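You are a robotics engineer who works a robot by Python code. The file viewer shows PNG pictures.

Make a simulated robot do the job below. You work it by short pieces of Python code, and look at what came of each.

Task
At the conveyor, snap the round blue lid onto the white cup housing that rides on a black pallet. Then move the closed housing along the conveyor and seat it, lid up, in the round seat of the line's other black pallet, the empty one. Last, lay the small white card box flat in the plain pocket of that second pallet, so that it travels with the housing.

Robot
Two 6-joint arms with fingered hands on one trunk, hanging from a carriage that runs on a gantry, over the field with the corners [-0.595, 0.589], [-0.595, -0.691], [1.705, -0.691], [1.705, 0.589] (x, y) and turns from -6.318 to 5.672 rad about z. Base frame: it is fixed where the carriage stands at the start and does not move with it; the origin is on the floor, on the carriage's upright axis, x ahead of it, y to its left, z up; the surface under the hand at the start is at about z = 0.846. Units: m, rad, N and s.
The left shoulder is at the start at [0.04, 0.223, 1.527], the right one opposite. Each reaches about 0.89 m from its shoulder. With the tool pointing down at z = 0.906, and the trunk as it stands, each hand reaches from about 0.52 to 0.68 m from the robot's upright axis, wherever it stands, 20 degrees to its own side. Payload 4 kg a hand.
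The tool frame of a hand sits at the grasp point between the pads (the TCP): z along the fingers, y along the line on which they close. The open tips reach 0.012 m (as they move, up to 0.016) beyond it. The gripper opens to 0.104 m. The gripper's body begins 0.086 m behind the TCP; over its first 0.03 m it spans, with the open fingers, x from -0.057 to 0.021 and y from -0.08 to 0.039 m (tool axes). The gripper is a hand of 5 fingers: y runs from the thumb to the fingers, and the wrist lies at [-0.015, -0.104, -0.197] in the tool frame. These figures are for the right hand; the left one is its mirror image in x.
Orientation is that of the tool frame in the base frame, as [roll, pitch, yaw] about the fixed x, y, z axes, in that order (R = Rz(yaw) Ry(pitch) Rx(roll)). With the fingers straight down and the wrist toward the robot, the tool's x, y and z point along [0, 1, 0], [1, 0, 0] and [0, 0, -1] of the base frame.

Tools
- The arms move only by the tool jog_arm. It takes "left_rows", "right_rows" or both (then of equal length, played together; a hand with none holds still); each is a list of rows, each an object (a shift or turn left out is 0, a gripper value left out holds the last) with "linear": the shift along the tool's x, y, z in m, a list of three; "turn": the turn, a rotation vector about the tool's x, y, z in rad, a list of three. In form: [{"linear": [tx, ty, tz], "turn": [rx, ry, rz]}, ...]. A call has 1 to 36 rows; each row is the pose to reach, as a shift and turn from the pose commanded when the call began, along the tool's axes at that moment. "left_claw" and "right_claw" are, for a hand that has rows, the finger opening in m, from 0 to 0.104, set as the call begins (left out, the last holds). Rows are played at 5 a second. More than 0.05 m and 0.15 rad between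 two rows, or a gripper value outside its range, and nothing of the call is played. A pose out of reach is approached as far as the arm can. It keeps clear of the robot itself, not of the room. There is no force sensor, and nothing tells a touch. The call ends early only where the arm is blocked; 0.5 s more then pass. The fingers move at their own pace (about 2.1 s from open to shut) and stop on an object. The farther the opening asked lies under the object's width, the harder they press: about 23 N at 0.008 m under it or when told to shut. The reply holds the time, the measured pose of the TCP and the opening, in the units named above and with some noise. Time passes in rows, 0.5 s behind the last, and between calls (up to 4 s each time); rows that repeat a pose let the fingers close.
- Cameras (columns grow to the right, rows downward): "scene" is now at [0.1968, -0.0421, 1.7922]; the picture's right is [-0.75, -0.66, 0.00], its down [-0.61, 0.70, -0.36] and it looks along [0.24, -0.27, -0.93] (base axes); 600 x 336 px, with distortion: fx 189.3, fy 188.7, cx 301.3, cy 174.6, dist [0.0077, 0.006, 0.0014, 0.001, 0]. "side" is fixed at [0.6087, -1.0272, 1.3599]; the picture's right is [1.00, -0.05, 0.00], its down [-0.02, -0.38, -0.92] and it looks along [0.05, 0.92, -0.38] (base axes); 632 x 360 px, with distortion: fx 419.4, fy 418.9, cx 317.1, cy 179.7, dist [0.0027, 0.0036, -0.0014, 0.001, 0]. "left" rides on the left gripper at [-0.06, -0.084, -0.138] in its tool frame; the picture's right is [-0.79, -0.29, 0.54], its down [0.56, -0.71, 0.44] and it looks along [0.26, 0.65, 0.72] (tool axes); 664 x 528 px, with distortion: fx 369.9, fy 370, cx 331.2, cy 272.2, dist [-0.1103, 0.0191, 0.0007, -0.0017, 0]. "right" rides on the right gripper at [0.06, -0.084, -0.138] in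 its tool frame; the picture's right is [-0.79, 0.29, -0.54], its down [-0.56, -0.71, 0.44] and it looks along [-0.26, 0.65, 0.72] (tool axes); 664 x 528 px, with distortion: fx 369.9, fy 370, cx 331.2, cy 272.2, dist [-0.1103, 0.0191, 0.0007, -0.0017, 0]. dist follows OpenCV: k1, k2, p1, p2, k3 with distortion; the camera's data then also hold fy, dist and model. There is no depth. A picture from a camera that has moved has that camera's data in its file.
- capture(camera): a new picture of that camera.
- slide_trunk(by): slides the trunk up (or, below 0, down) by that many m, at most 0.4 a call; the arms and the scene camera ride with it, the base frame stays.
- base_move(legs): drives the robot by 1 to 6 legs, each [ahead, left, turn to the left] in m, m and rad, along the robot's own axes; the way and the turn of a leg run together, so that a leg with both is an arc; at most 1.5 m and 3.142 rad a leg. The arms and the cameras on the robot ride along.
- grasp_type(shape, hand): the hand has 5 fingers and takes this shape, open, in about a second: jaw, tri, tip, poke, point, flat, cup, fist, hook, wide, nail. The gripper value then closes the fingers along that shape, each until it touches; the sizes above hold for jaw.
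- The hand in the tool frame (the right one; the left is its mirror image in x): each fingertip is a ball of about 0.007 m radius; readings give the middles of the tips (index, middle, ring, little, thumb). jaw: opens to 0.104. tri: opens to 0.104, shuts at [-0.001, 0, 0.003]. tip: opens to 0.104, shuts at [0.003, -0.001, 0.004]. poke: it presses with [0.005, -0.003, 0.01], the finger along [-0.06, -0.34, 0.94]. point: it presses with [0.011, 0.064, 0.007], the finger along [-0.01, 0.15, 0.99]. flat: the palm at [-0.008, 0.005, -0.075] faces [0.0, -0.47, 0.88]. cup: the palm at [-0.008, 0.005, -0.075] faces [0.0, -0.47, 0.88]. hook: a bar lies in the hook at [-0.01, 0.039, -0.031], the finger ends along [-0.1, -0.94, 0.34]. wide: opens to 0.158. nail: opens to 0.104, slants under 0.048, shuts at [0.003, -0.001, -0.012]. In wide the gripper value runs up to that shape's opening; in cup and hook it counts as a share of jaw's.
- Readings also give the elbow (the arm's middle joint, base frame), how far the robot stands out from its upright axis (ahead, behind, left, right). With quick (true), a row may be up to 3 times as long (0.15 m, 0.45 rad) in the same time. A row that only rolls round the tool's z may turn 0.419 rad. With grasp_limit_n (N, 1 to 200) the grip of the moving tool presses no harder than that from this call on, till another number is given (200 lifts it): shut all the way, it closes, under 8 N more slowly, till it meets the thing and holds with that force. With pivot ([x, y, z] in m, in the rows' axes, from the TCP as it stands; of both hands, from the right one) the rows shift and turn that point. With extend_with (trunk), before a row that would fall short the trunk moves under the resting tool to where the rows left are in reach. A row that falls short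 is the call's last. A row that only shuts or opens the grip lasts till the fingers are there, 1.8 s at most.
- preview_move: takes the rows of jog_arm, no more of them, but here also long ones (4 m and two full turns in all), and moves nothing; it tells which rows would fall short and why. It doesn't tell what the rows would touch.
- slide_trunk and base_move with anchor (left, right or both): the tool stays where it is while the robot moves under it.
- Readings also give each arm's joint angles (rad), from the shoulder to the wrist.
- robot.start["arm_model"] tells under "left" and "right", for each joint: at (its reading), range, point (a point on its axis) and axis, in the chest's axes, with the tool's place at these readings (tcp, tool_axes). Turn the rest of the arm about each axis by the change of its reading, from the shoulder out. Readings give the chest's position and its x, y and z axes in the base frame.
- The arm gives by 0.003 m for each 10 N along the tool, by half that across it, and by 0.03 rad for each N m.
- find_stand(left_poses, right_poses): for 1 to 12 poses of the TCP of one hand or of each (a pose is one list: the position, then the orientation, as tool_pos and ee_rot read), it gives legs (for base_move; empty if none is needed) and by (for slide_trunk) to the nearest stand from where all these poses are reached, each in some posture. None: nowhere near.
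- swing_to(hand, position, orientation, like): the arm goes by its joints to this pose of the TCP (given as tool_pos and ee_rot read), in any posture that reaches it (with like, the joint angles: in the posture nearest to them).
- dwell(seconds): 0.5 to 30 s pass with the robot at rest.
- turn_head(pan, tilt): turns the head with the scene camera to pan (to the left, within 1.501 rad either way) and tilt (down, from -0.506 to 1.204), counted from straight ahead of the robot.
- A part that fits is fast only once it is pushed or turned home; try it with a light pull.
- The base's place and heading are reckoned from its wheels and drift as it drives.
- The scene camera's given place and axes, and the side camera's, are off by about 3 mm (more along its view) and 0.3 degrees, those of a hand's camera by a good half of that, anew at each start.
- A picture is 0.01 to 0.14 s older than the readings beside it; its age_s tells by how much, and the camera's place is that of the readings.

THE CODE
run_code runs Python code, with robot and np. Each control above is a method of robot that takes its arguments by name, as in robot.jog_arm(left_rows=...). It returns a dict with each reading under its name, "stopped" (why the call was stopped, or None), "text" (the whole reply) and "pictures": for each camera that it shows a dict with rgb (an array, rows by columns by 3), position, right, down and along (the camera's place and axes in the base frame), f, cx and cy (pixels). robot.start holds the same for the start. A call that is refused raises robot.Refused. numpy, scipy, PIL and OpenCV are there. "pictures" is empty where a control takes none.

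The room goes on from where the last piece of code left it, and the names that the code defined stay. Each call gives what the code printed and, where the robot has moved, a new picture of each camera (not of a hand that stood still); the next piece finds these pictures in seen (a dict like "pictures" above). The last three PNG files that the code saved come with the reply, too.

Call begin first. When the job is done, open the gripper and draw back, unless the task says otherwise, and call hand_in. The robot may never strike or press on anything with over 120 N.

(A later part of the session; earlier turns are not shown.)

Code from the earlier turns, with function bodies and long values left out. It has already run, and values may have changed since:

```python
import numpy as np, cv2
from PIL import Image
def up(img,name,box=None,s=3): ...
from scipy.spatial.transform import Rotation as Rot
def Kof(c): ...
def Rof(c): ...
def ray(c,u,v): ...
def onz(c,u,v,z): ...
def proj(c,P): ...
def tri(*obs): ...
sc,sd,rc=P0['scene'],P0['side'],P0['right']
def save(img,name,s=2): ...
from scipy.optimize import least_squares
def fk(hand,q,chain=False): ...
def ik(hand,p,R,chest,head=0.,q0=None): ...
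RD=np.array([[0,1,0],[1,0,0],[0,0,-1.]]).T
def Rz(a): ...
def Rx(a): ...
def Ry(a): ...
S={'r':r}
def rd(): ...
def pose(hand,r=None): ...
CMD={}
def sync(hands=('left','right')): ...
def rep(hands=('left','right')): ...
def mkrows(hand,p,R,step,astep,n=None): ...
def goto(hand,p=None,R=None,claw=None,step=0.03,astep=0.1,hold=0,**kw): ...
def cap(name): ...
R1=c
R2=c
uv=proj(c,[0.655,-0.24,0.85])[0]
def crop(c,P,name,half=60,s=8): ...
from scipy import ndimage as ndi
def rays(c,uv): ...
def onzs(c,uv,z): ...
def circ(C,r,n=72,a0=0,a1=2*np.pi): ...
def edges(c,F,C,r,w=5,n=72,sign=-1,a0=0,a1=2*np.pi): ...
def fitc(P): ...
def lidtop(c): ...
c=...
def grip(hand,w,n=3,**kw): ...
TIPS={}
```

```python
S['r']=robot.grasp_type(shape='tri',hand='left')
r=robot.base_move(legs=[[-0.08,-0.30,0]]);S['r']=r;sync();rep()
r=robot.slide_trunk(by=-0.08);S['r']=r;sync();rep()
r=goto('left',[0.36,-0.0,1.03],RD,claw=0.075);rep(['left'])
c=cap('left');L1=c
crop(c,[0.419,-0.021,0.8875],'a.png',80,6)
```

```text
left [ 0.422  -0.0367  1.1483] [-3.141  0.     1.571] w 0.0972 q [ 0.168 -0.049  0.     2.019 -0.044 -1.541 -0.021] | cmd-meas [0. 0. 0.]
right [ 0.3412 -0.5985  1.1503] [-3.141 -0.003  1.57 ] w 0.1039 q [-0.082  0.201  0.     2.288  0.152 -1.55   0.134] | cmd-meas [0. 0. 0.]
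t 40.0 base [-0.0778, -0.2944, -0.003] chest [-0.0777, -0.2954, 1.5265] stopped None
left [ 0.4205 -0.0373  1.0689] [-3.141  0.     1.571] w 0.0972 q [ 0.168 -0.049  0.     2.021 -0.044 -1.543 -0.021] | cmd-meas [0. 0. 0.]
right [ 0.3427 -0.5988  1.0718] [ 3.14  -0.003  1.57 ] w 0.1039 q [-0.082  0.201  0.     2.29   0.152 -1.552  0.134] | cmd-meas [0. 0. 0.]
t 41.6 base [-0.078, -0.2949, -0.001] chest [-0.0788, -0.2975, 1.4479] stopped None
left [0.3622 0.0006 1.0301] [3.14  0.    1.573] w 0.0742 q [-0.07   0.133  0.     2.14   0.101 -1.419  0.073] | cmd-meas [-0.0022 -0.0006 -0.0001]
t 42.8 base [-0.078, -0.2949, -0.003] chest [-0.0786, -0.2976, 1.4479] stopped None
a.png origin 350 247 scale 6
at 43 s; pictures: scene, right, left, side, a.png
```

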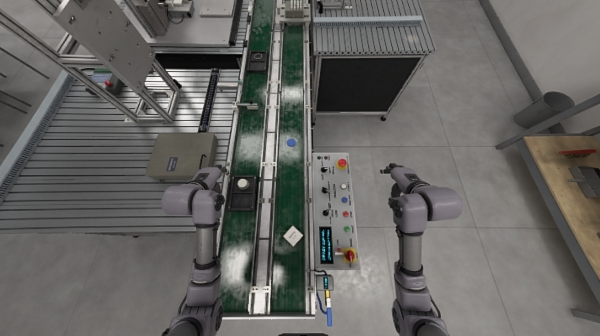

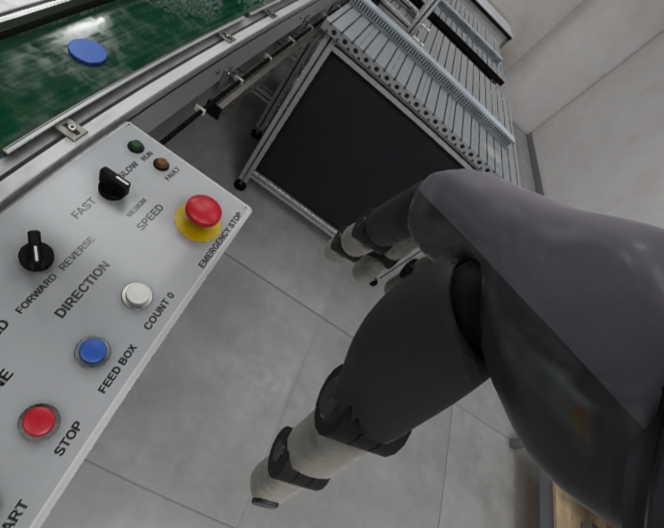

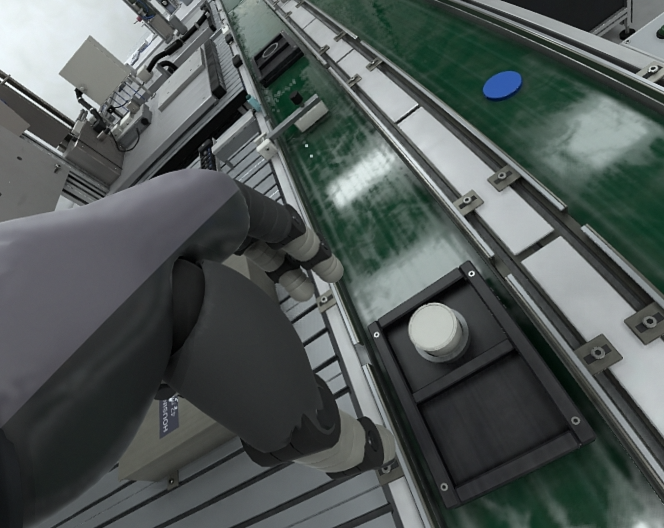

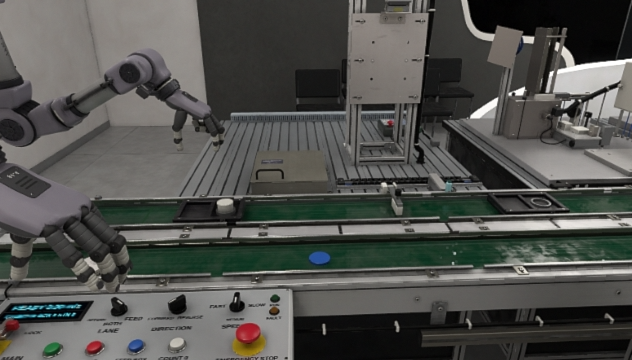

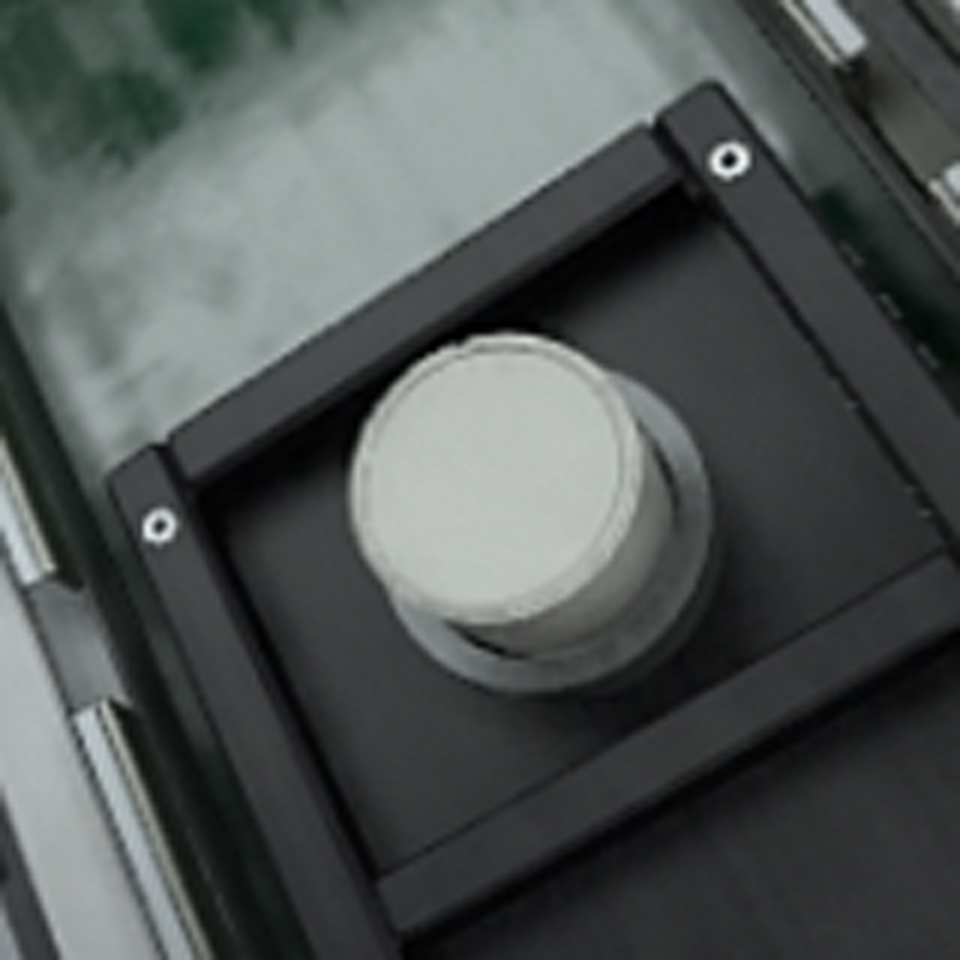

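```python
CUP=np.array([0.419,-0.021,0.8875])
r=goto('left',[0.40,0.0,0.95],RD);L2=cap('left');crop(L2,CUP,'a.png',80,6)
r=goto('left',[0.36,0.02,0.955],Ry(-0.3)@RD);L3=cap('left');crop(L3,CUP,'b.png',80,6)
r=goto('left',[0.45,0.03,0.99],Ry(0.25)@RD);L4=cap('left');crop(L4,CUP,'c.png',80,6)
rep(['left'])
```

```text
a.png origin 333 258 scale 6
b.png origin 359 229 scale 6
c.png origin 413 284 scale 6
left [0.4514 0.0293 0.9912] [-2.892  0.     1.573] w 0.0783 q [ 0.321  0.152  0.     1.587  0.148 -1.513  0.002] | cmd-meas [-0.0014  0.0007 -0.0012]
t 46.6 base [-0.078, -0.2949, -0.001] chest [-0.0789, -0.2975, 1.4479] stopped None
at 47 s; pictures: scene, left, side, a.png, b.png, c.png
```

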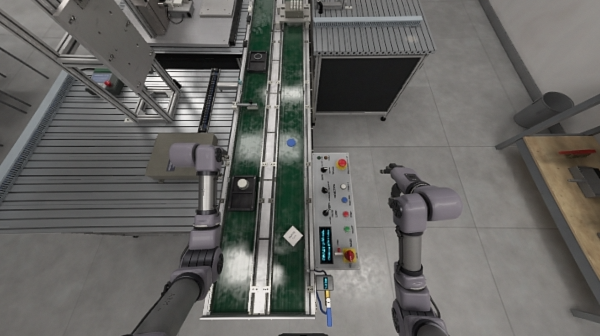

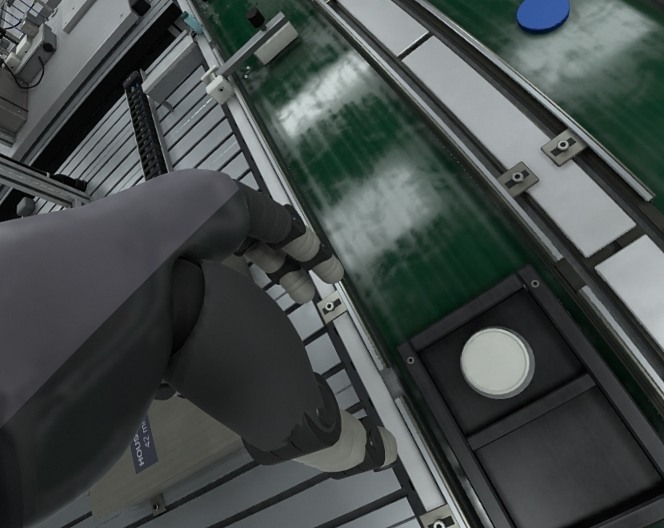

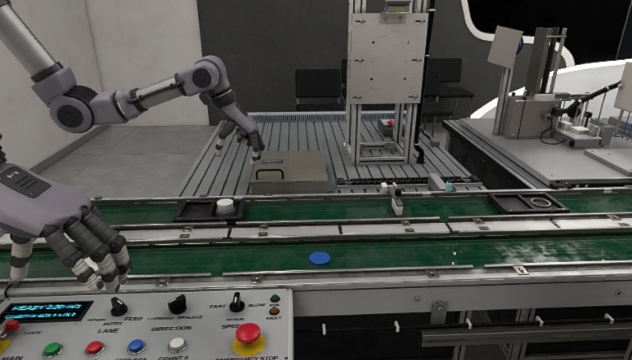

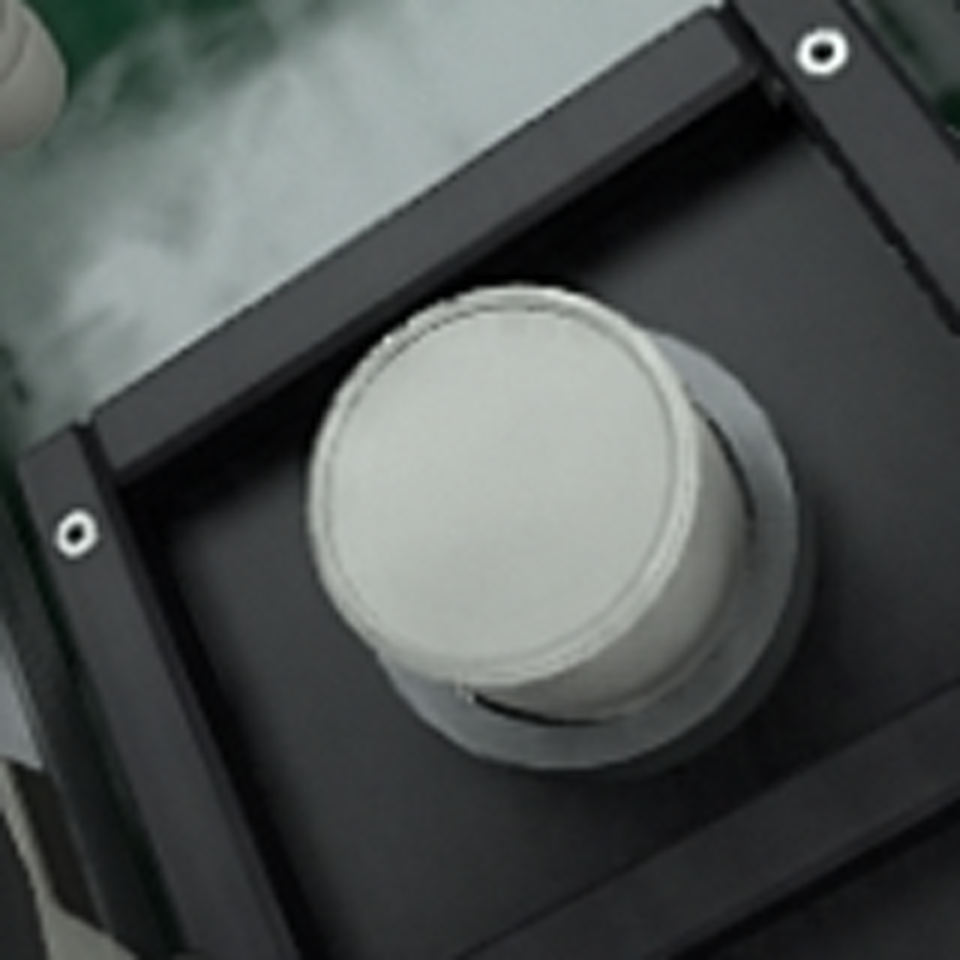

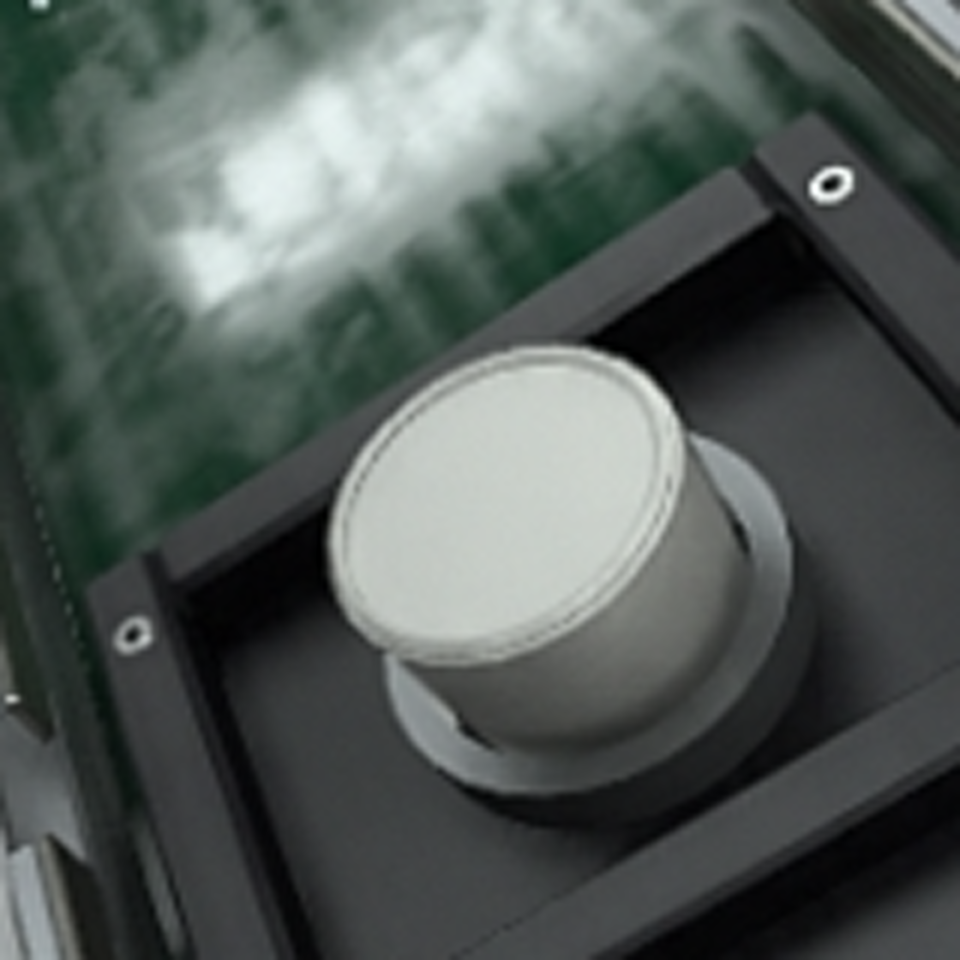

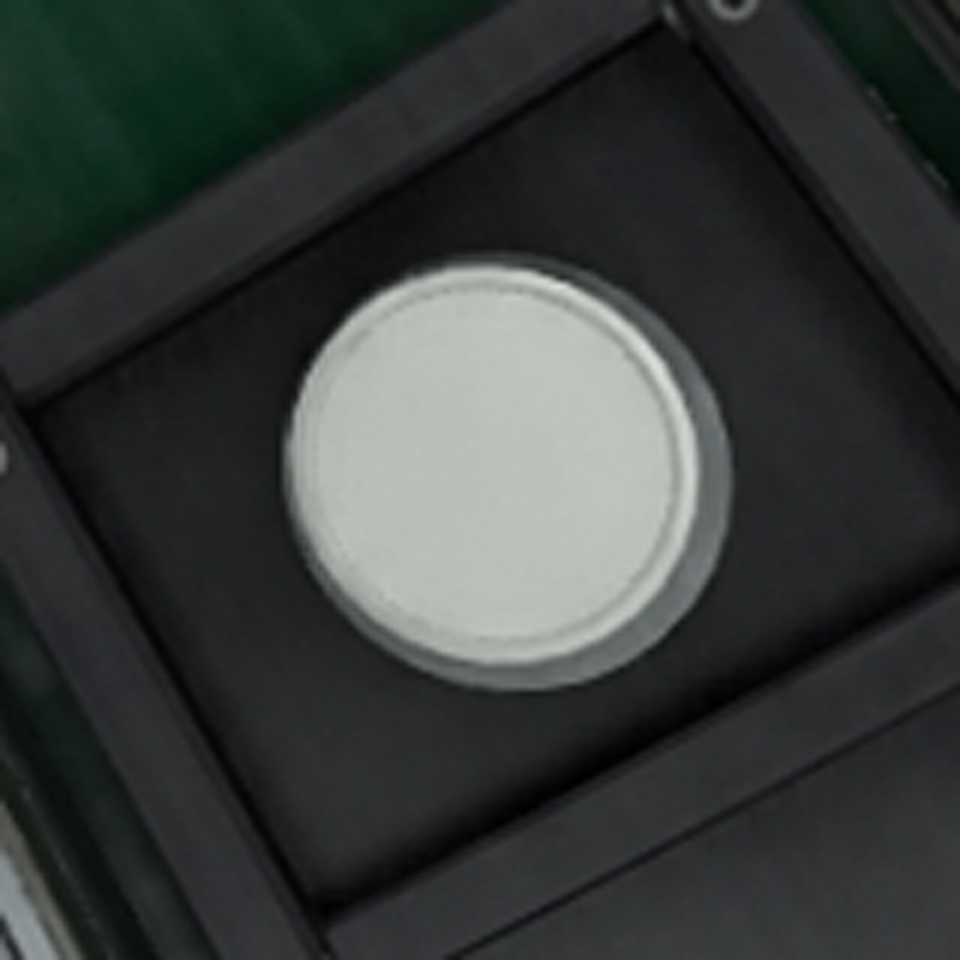

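```python
def gray(c,s=0.7): return ndi.gaussian_filter(c['rgb'].astype(float).mean(2),s)
def screw(c,u,v,w=7):
    G=c['rgb'].astype(float).mean(2);H,W=G.shape
    for _ in range(3):
        ui,vi=int(round(u)),int(round(v))
        if ui<w or vi<w or ui>=W-w or vi>=H-w: return None
        p=G[vi-w:vi+w+1,ui-w:ui+w+1];bg=np.median(np.r_[p[0],p[-1],p[:,0],p[:,-1]])
        yy,xx=np.mgrid[-w:w+1,-w:w+1]
        m=np.clip(p-bg-0.3*(p.max()-bg),0,None)*(xx**2+yy**2<=w*w)
        u=ui+(m*xx).sum()/m.sum();v=vi+(m*yy).sum()/m.sum()
    return np.array([u,v])
g1=[(376.5,334.5),(471.5,273.5),(576,421),(444.5,487)]
SC1=[]
for i,g in enumerate(g1):
    a=screw(L1,*g);P=onz(L1,*a,0.866);obs=[(L1,*a)]
    for c in (L2,L3,L4):
        uv=proj(c,P)[0];b=screw(c,*uv,w=8) if (10<uv[0]<654 and 10<uv[1]<518) else None
        if b is not None: obs.append((c,*b))
    if len(obs)>1: t=tri(*obs);print(i,t,len(obs));SC1.append(t[0])
    else: print(i,P);SC1.append(P)
def fit_top(c,C,r,F=None,sign=-1,w=4,a0=0,a1=2*np.pi,minq=0.0):
    F=gray(c) if F is None else F
    C=np.array(C,float)
    for it in range(3):
        uv,g=edges(c,F,C,r,w=w if it==0 else 2,sign=sign,a0=a0,a1=a1)
        k=g>=np.quantile(g,minq)
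        x,e=fitc(onzs(c,uv[k],C[2]));C[:2]=x[:2];r=x[2]
    return C,r,e,uv[k]
for z in (0.884,0.888,0.892):
    for c,uv in ((L1,(350+497/6,247+478/6)),(L2,(333+503/6,258+485/6)),(L3,(359+507/6,229+505/6)),(L4,(413+495/6,284+463/6))):
        C,rr,e,_=fit_top(c,onz(c,uv[0]-.5,uv[1]-.5,z),0.0215);print(C,round(rr,4),round(e,5))
```

```text
0 (array([0.4521, 0.0304, 0.8663]), [0.0006, 0.0004, 0.0009, 0.0009]) 4
1 (array([ 0.4524, -0.074 ,  0.8664]), [0.0003, 0.0001, 0.0007, 0.0005]) 4
2 (array([ 0.3116, -0.0741,  0.8653]), [0.0008, 0.0006, 0.0004]) 3
3 [0.3123 0.0299 0.866 ]
[ 0.4213 -0.0222  0.884 ] 0.0211 0.00046
[ 0.4208 -0.0217  0.884 ] 0.0212 0.00027
[ 0.42   -0.0211  0.884 ] 0.0214 0.00029
[ 0.4211 -0.0224  0.884 ] 0.021 0.0001
[ 0.4193 -0.0227  0.888 ] 0.0208 0.00041
[ 0.4188 -0.0224  0.888 ] 0.0208 0.00027
[ 0.416  -0.0216  0.888 ] 0.0209 0.00029
[ 0.4209 -0.0226  0.888 ] 0.0207 0.0001
[ 0.4173 -0.0232  0.892 ] 0.0205 0.00041
[ 0.4169 -0.0232  0.892 ] 0.0204 0.00026
[ 0.412 -0.022  0.892] 0.0204 0.00028
[ 0.4206 -0.0227  0.892 ] 0.0204 0.0001
at 47 s; pictures: none, as the robot has not moved
```

```python
def overlay(c,P,name,curves,half=80,s=6,gain=1.0):
    u,v=proj(c,P)[0].astype(int);H,W=c['rgb'].shape[:2]
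    x0=int(np.clip(u-half,0,W-2*half));y0=int(np.clip(v-half,0,H-2*half))
    im=cv2.resize(c['rgb'][y0:y0+2*half,x0:x0+2*half],None,fx=s,fy=s,interpolation=cv2.INTER_CUBIC)
    if gain!=1: im=(255*(im/255.)**(1/gain)).astype(np.uint8)
    cols=[(255,0,0),(0,255,0),(255,255,0),(0,255,255),(255,0,255),(255,128,0)]
    for i,Q in enumerate(curves):
        for p in (proj(c,Q)-[x0,y0]+.5)*s-.5:
            if abs(p).max()<5000: cv2.circle(im,(int(round(p[0])),int(round(p[1]))),2,cols[i%6],-1)
    Image.fromarray(im).save(name);print(name,'origin',x0,y0,'scale',s)
def px(c,o,s,x,y): return (c,o[0]+(x+.5)/s-.5,o[1]+(y+.5)/s-.5)
# ring outer top edge points (picked by eye)
pts={ 'L2':(L2,(333,258),[(660,332),(760,410),(797,520),(760,660),(680,742),(560,770),(450,735),(385,665)]),
      'L3':(L3,(359,229),[(700,433),(770,485),(794,570),(760,670),(670,760),(550,794),(440,765),(387,690)]),
      'L4':(L4,(413,284),[(500,250),(620,285),(710,380),(733,490),(690,610),(530,690),(370,630),(285,480)])}
for z in (0.860,0.864,0.868):
    for k,(c,o,pp) in pts.items():
        uv=[px(c,o,6,*p)[1:] for p in pp];print(z,k,fitc(onzs(c,uv,z)))
C=np.array([0.421,-0.022,0.884])
overlay(L3,C,'a.png',[circ(C,0.021),circ([.4205,-.0215,0.864],0.0265),circ([.4205,-.0215,0.854],0.0265),circ([.4205,-.0215,0.864],0.0205)],gain=1.8)
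```

```text
0.86 L2 (array([ 0.4217, -0.0214,  0.0253]), np.float64(0.0001936768679121164))
0.86 L3 (array([ 0.4226, -0.021 ,  0.0256]), np.float64(0.00016072022738770954))
0.86 L4 (array([ 0.4212, -0.0228,  0.0252]), np.float64(0.00016890006634419683))
0.864 L2 (array([ 0.4199, -0.0221,  0.0249]), np.float64(0.00019031753159492372))
0.864 L3 (array([ 0.419 , -0.0214,  0.0251]), np.float64(0.0001574572647018694))
0.864 L4 (array([ 0.421 , -0.0229,  0.0249]), np.float64(0.0001664655439337583))
0.868 L2 (array([ 0.4182, -0.0228,  0.0245]), np.float64(0.00018695711146095214))
0.868 L3 (array([ 0.4155, -0.0218,  0.0246]), np.float64(0.0001541973788694596))
0.868 L4 (array([ 0.4208, -0.023 ,  0.0245]), np.float64(0.0001640324893224955))
a.png origin 362 229 scale 6
at 47 s; pictures: a.png
```

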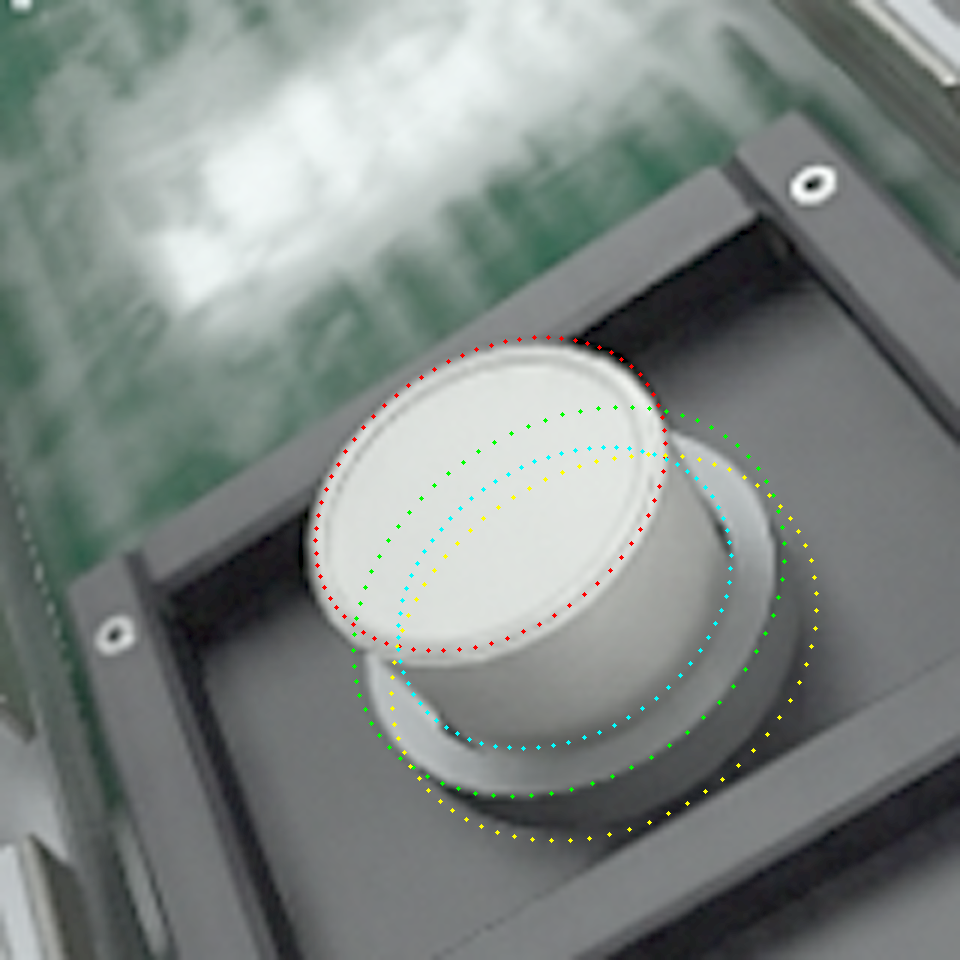

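```python
for b in ([0.03,-0.38],[0.02,-0.34],[0.05,-0.42],[0.0,-0.36]):
  for cz in (1.448,1.40):
    out=[]
    for p in ([0.653,-0.238,0.857],[0.653,-0.238,0.97],[0.421,-0.022,0.89],[0.421,-0.022,0.97]):
        q,e=ik('left',p,RD,[b[0],b[1],cz]);out.append((q[[1,3,5]].round(2).tolist(),round(e,4)))
    print(b,cz,out)
```

```text
[0.03, -0.38] 1.448 [([-0.22, 0.76, -0.63], 0.0), ([-0.27, 1.24, -1.04], 0.0), ([0.3, 1.83, -0.89], 0.0), ([0.42, 2.08, -1.09], 0.0)]
[0.03, -0.38] 1.4 [([-0.24, 1.01, -0.82], 0.0), ([-0.3, 1.36, -1.18], 0.0), ([0.37, 1.99, -1.01], 0.0), ([0.52, 2.21, -1.2], 0.0)]
[0.02, -0.34] 1.448 [([-0.27, 0.59, -0.56], 0.0), ([-0.34, 1.13, -0.99], 0.0), ([0.16, 1.84, -0.94], 0.0), ([0.22, 2.08, -1.18], 0.0)]
[0.02, -0.34] 1.4 [([-0.3, 0.88, -0.77], 0.0), ([-0.37, 1.26, -1.13], 0.0), ([0.2, 1.99, -1.08], 0.0), ([0.27, 2.21, -1.33], 0.0)]
[0.05, -0.42] 1.448 [([-0.16, 0.95, -0.71], 0.0), ([-0.21, 1.37, -1.09], 0.0), ([0.45, 1.84, -0.8], 0.0), ([0.64, 2.08, -0.94], 0.0)]
[0.05, -0.42] 1.4 [([-0.18, 1.16, -0.88], 0.0), ([-0.22, 1.49, -1.23], 0.0), ([0.55, 1.99, -0.89], 0.0), ([0.83, 2.2, -0.96], 0.0)]
[0.0, -0.36] 1.448 [([-0.22, 0.4, -0.48], 0.0), ([-0.29, 1.05, -0.97], 0.0), ([0.22, 1.78, -0.93], 0.0), ([0.29, 2.02, -1.16], 0.0)]
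[0.0, -0.36] 1.4 [([-0.25, 0.78, -0.74], 0.0), ([-0.31, 1.19, -1.11], 0.0), ([0.26, 1.93, -1.07], 0.0), ([0.35, 2.15, -1.3], 0.0)]
at 47 s; pictures: none, as the robot has not moved
```

```python
r=goto('left',[0.45,-0.03,1.03],RD)
print(ik('right',[0.25,-0.58,1.02],RD,S['r']['chest position']))
r=goto('right',[0.25,-0.58,1.02],RD)
r=robot.base_move(legs=[[0.12,-0.095,0]]);S['r']=r;sync();rep()
r=goto('left',[0.62,-0.22,0.96],RD,claw=0.066);L5=cap('left')
r=goto('left',[0.652,-0.238,0.90],RD,step=0.02);L6=cap('left');rep(['left'])
for c in (L5,L6):
    for z in (0.850,0.852,0.854):
        print(z,fitc(onzs(c,lidtop(c),z)))
```

```text
(array([-0.4299,  0.0896,  0.    ,  2.3982,  0.0438, -1.3211,  0.068 ]), 2.372640500979175e-10)
left [ 0.5706 -0.1235  1.0323] [-3.139  0.004  1.575] w 0.0783 q [ 0.194 -0.016  0.     1.852 -0.012 -1.401 -0.002] | cmd-meas [0. 0. 0.]
right [ 0.3688 -0.6731  1.0204] [ 3.14  -0.005  1.569] w 0.1039 q [-0.435  0.098  0.     2.405  0.051 -1.323  0.077] | cmd-meas [0. 0. 0.]
t 50.5 base [0.0383, -0.3894, 0.001] chest [0.0412, -0.3903, 1.4465] stopped None
left [ 0.6043 -0.1921  0.9774] [-3.139  0.004  1.575] w 0.0667 q [ 0.25  -0.195  0.     1.574 -0.194 -1.18   0.002] | cmd-meas [ 0.0477 -0.0459 -0.0774]
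t 52.5 base [0.0388, -0.3897, 0.001] chest [0.0415, -0.3905, 1.4465] stopped None
0.85 (array([ 0.6565, -0.2418,  0.0229]), np.float64(0.0003034462825784463))
0.852 (array([ 0.6555, -0.2419,  0.0227]), np.float64(0.000301221067583539))
0.854 (array([ 0.6545, -0.2419,  0.0225]), np.float64(0.0002989958617315735))
0.85 (array([ 0.6547, -0.2412,  0.0226]), np.float64(0.0002614367937979419))
0.852 (array([ 0.6537, -0.2413,  0.0224]), np.float64(0.0002594728013034679))
0.854 (array([ 0.6527, -0.2414,  0.0223]), np.float64(0.000257508822129656))
at 52 s; pictures: scene, right, left, side
```

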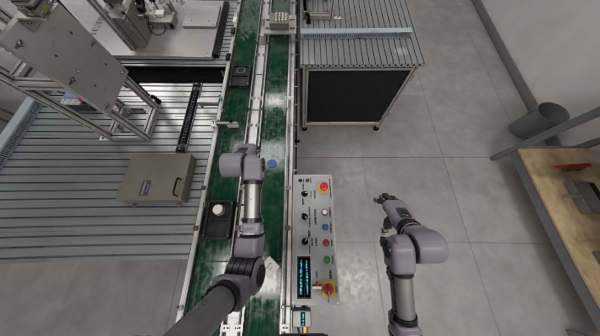

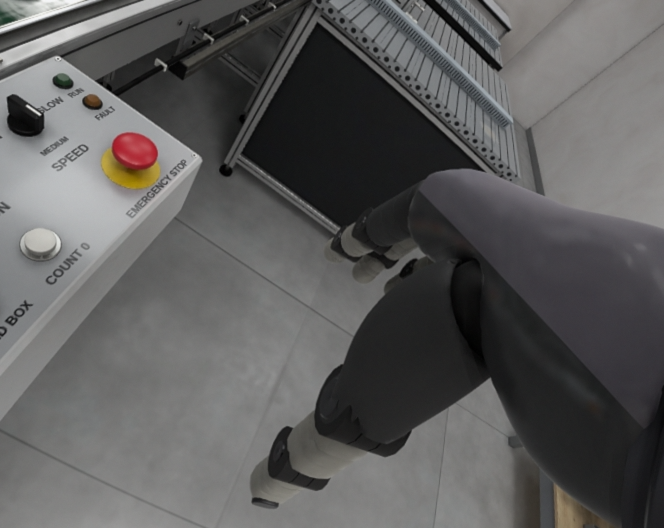

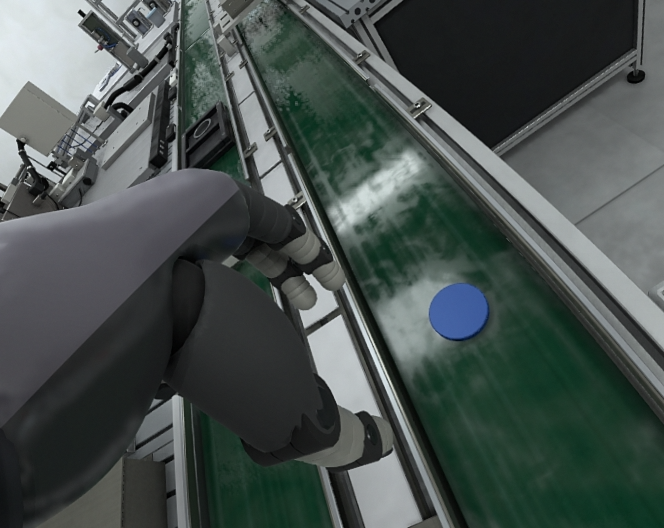

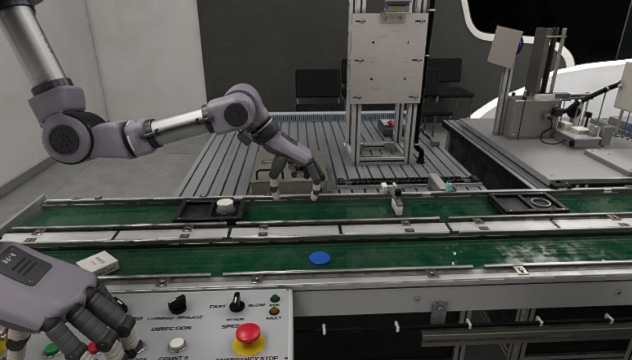

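```python
print(S['r']['text'])
sync()
rows=mkrows('left',[0.653,-0.241,0.86],RD,0.03,0.1)
print(robot.preview_move(left_rows=rows)['text'])
```

```text
time_s: 52.5
left_tool_pos: [0.6043, -0.1921, 0.9774]
left_ee_rot: [-3.139, 0.004, 1.575]
left_grip_width: 0.0667
left_shape: tri
left_fingertips: [[-0.0088, 0.0399, 0.0038], [0.0098, 0.0402, 0.0039], [0.026, -0.007, -0.0558], [0.0416, -0.0101, -0.0618], [0.0, -0.0411, 0.0031]]
left_joint angles: [0.25, -0.195, 0.0, 1.574, -0.194, -1.18, 0.002]
left_elbow: [0.1953, -0.2349, 1.1262]
left hand out of reach, approached as far as the arm can: row 1 (row 1: the arm would meet the robot's body; short by 0.011 m and 0.0 rad)
right_tool_pos: [0.3691, -0.6732, 1.0203]
right_ee_rot: [3.14, -0.005, 1.569]
right_grip_width: 0.1039
right_shape: jaw
right_fingertips: [[0.0113, 0.0581, 0.0028], [-0.0095, 0.0587, 0.0042], [-0.031, 0.0594, 0.0001], [-0.0549, 0.055, -0.0181], [-0.0001, -0.0592, 0.0022]]
right_joint angles: [-0.435, 0.098, 0.0, 2.405, 0.051, -1.321, 0.075]
right_elbow: [-0.0353, -0.6482, 1.124]
left joints allow a turn about the tool's z of: [2.269, 0.0]
trunk travel left (down, up): [-0.62, 0.18]
robot x, y, heading: [0.0388, -0.3897, 0.001]
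stands out: [0.634, 0.142, 0.288, 0.345]
chest position: [0.0415, -0.3905, 1.4465]
chest axes: [[1.0, 0.0008, 0.0], [-0.0008, 1.0, 0.0], [0.0, 0.0, 1.0]]
head pan, tilt: [0.0, 1.201]
left hand would fall short: row 1, 2, 3, 4, 5 (row 1: the arm would meet the robot's body; short by 0.027 m and 0.0 rad; another posture of the arm reaches the last pose; with extend_with the robot looks for a place from which the rows are in reach)
left fingertips at the last pose, as now bent (base frame): [[0.694, -0.249, 0.857], [0.694, -0.23, 0.857], [0.647, -0.214, 0.916], [0.644, -0.198, 0.922], [0.613, -0.24, 0.858]]
at 52 s; pictures: scene, side
```

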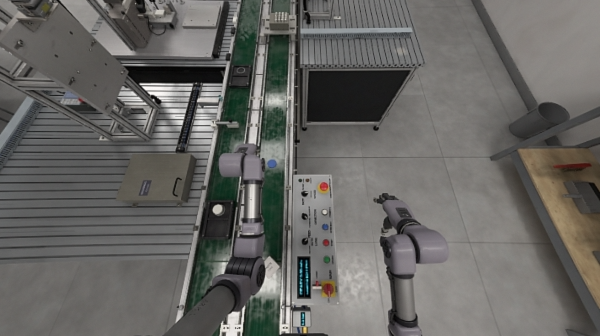

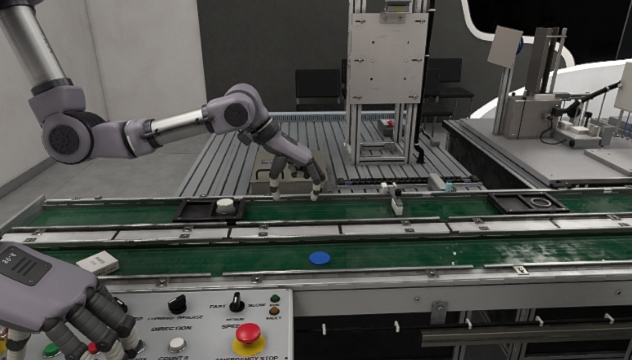

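```python
def goto(hand,p=None,R=None,claw=None,step=0.03,astep=0.1,hold=0,**kw):
    p=CMD[hand][0] if p is None else np.array(p,float)
    R=CMD[hand][1] if R is None else R
    rows=mkrows(hand,p,R,step,astep)
    if len(rows)+hold>36:
        p0,R0=CMD[hand]
        Rm=R0@Rot.from_rotvec(0.5*Rot.from_matrix(R0.T@R).as_rotvec()).as_matrix()
        goto(hand,(p0+p)/2,Rm,claw,step,astep,0,**kw)
        return goto(hand,p,R,claw,step,astep,hold,**kw)
    rows+= [rows[-1]]*hold
    a={hand+'_rows':rows}
    if claw is not None: a[hand+'_claw']=claw
    r=robot.jog_arm(**a,**kw);S['r']=r
    CMD[hand]=(p,R)
    bad=[l for l in r['text'].split('\n') if 'out of reach' in l or 'short' in l]
    if r['stopped'] or bad:
        sync((hand,));raise RuntimeError('move cut: %s %s'%(r['stopped'],bad))
    return r
def bmove(dx,dy,dth=0):
    r=robot.base_move(legs=[[dx,dy,dth]]);S['r']=r;sync()
    if r['stopped']: raise RuntimeError(r['stopped'])
    return r
bmove(0.02,-0.07)
r=goto('left',[0.653,-0.241,0.90],RD,step=0.02);L6=cap('left');rep(['left'])
for z in (0.850,0.852,0.854):
    print(z,fitc(onzs(L6,lidtop(L6),z)))
```

```text
left [ 0.6544 -0.2388  0.9014] [-3.139  0.004  1.575] w 0.0667 q [ 0.33  -0.101  0.     1.22  -0.119 -0.909  0.047] | cmd-meas [-0.0014 -0.0022 -0.0014]
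t 55.1 base [0.0668, -0.463, -0.003] chest [0.0615, -0.4608, 1.447] stopped None
0.85 (array([ 0.6551, -0.2422,  0.0226]), np.float64(0.00021733893184955154))
0.852 (array([ 0.6543, -0.2428,  0.0224]), np.float64(0.0002150407768046611))
0.854 (array([ 0.6534, -0.2434,  0.0222]), np.float64(0.00021274263193713546))
at 55 s; pictures: scene, right, left, side
```

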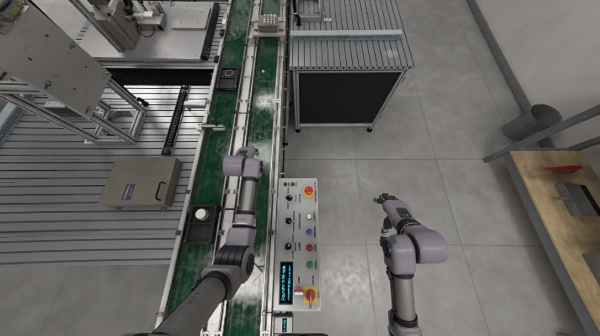

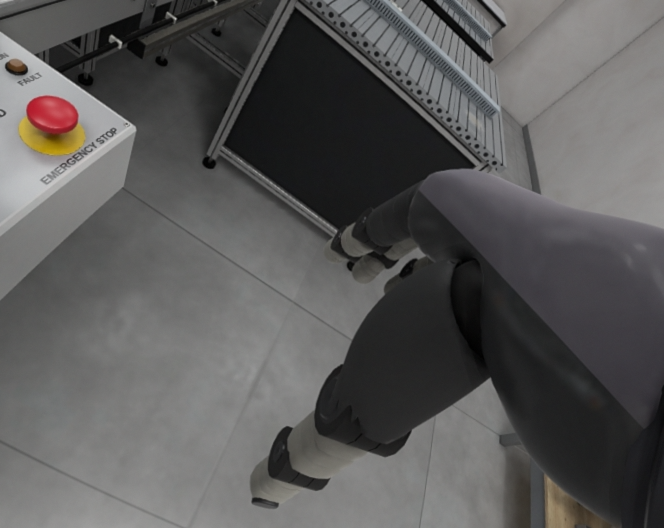

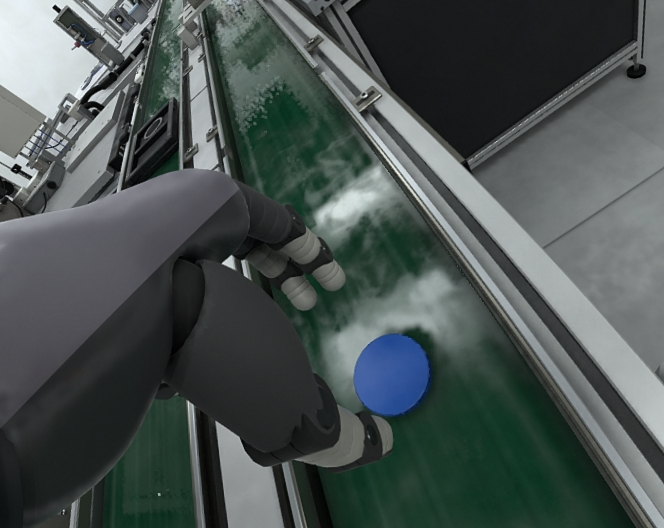

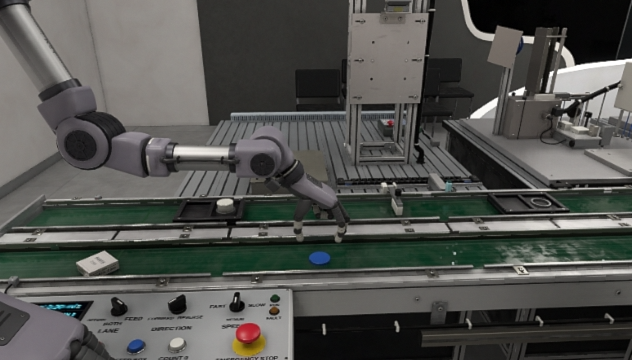

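```python
def tool2base(hand,pt,r=None):
    p,R=pose(hand,r);return p+np.atleast_2d(pt)@R.T
def capr(name):
    r=robot.capture(camera=name)
    if 'left_tool_pos' in r: S['r']=r
    return r['pictures'][name]
def blueF(c,s=0.7):
    I=c['rgb'].astype(float);return ndi.gaussian_filter(I[...,2]-I[...,0],s)
def lidfit(c,C0,r=0.0225,a0=0,a1=2*np.pi,minq=0.1,n=90):
    F=blueF(c);C=np.array(C0,float)
    for it in range(4):
        uv,g=edges(c,F,C,r,w=6 if it==0 else 3 if it==1 else 2,a0=a0,a1=a1,n=n)
        k=g>max(np.quantile(g,minq),0.3*np.median(g));uv=uv[k]
        def f(x):
            P=onzs(c,uv,x[2]);return (np.hypot(P[:,0]-x[0],P[:,1]-x[1])-r)
        s=least_squares(f,C,loss='cauchy',f_scale=0.00015,x_scale=0.001);C=s.x
    return C,1.48*np.median(abs(s.fun))
RG=Ry(-0.02)@RD
off=CMD['left'][0]-pose('left')[0]
tgt=np.array([0.6543-0.0005,-0.2428-0.0008,0.87])+np.r_[off[:2],0]
r=goto('left',tgt,RG,step=0.01,hold=1)
c=capr('left');LG=c
C,e=lidfit(c,[0.6543,-0.2428,0.852]);print(C,e,C-pose('left')[0]);rep(['left'])
tips=tool2base('left',np.array(S['r']['left_fingertips'])[[0,1,4]]);print(tips)
overlay(c,C,'a.png',[circ(C,0.0225),tips,circ(C-[0,0,0.006],0.0225)],half=110,s=4)
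```

```text
[ 0.654  -0.2427  0.8513] 0.00016548180321357035 [ 0.0011  0.0026 -0.0177]
left [ 0.6529 -0.2453  0.869 ] [ 3.122 -0.006  1.574] w 0.0667 q [ 0.328 -0.108  0.     1.105 -0.154 -0.771  0.073] | cmd-meas [-0.0005 -0.0005  0.001 ]
t 56.3 base [0.0668, -0.463, -0.003] chest [0.0613, -0.4609, 1.447] stopped None
[[ 0.6929 -0.254   0.8659]
 [ 0.6931 -0.2354  0.8659]
 [ 0.6119 -0.2454  0.8651]]
a.png origin 244 251 scale 4
at 56 s; pictures: scene, left, side, a.png
```

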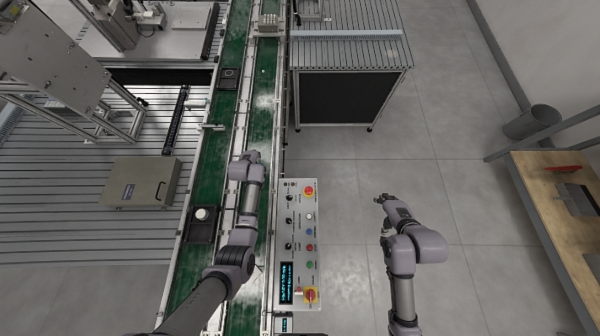

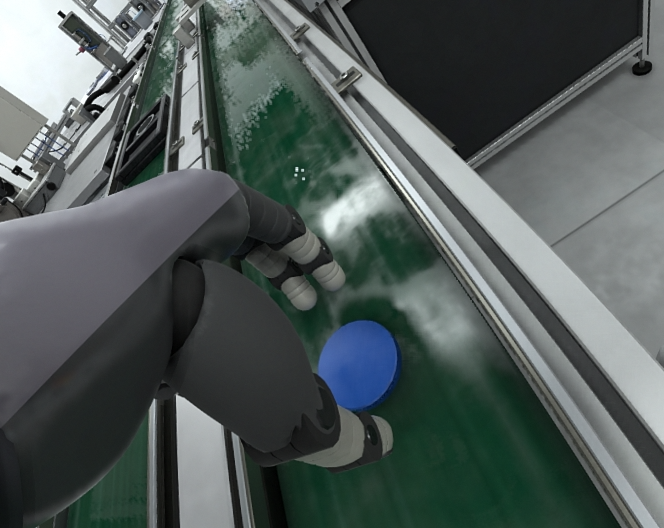

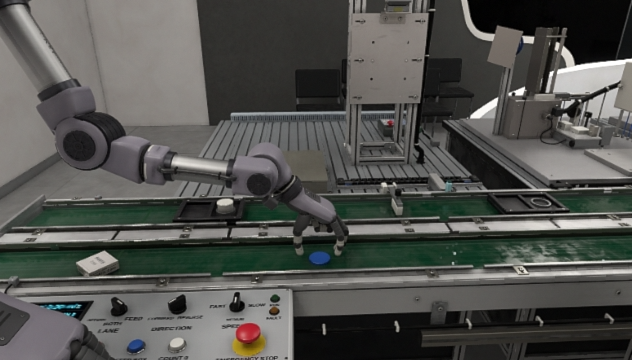

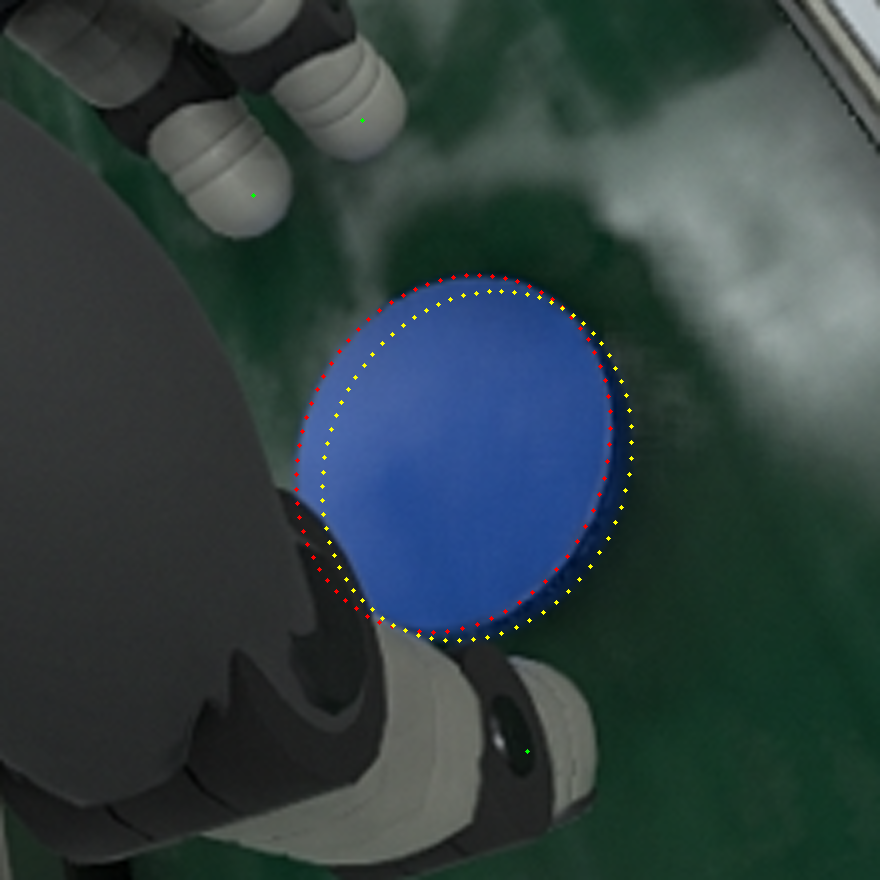

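```python
p=CMD['left'][0]+[0.0005,0.0018,0]
Cl=C.copy()
for z in (0.863,0.860,0.859,0.858,0.857,0.856):
    p[2]=z
    r=goto('left',p.copy(),RG,claw=0.058,step=0.004,hold=1)
    c=capr('left');C,e=lidfit(c,Cl)
    P=onzs(c,[proj(c,C)[0]],0.852)[0]
    print(z,pose('left')[0],np.array(S['r']['left_ee_rot']),'lid-tcp',C-pose('left')[0],round(e,5),proj(c,C)[0],np.array(S['r']['left_fingertips'])[[0,1,4],2])
overlay(c,C,'a.png',[circ(C,0.0225),tool2base('left',np.array(S['r']['left_fingertips'])[[0,1,4]])],half=110,s=4)
```

```text
0.863 [ 0.653  -0.2442  0.8638] [ 3.118 -0.005  1.573] lid-tcp [ 0.0021  0.0019 -0.0109] 0.00012 [350.368  356.8693] [0.0047 0.0035 0.0026]
0.86 [ 0.6537 -0.2438  0.8615] [ 3.118 -0.005  1.573] lid-tcp [ 0.0019  0.0028 -0.0104] 0.00021 [347.9249 357.4004] [0.0047 0.0035 0.003 ]
0.859 [ 0.6531 -0.2441  0.8595] [ 3.118 -0.005  1.573] lid-tcp [ 0.0022  0.0012 -0.0087] 0.00015 [346.2042 354.257 ] [0.0047 0.0035 0.003 ]
0.858 [ 0.6543 -0.2432  0.8582] [ 3.118 -0.005  1.573] lid-tcp [ 0.0012  0.0003 -0.0078] 0.00016 [344.7704 354.3445] [0.0047 0.0035 0.003 ]
0.857 [ 0.6538 -0.2435  0.8556] [ 3.118 -0.005  1.573] lid-tcp [ 0.0005  0.0003 -0.0042] 0.0002 [344.1829 354.6276] [0.0047 0.0035 0.003 ]
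0.856 [ 0.6534 -0.2431  0.8565] [ 3.118 -0.005  1.573] lid-tcp [-0.0003  0.0008 -0.0056] 0.00015 [342.3138 352.043 ] [0.0047 0.0035 0.003 ]
a.png origin 232 242 scale 4
at 60 s; pictures: scene, left, side, a.png
```

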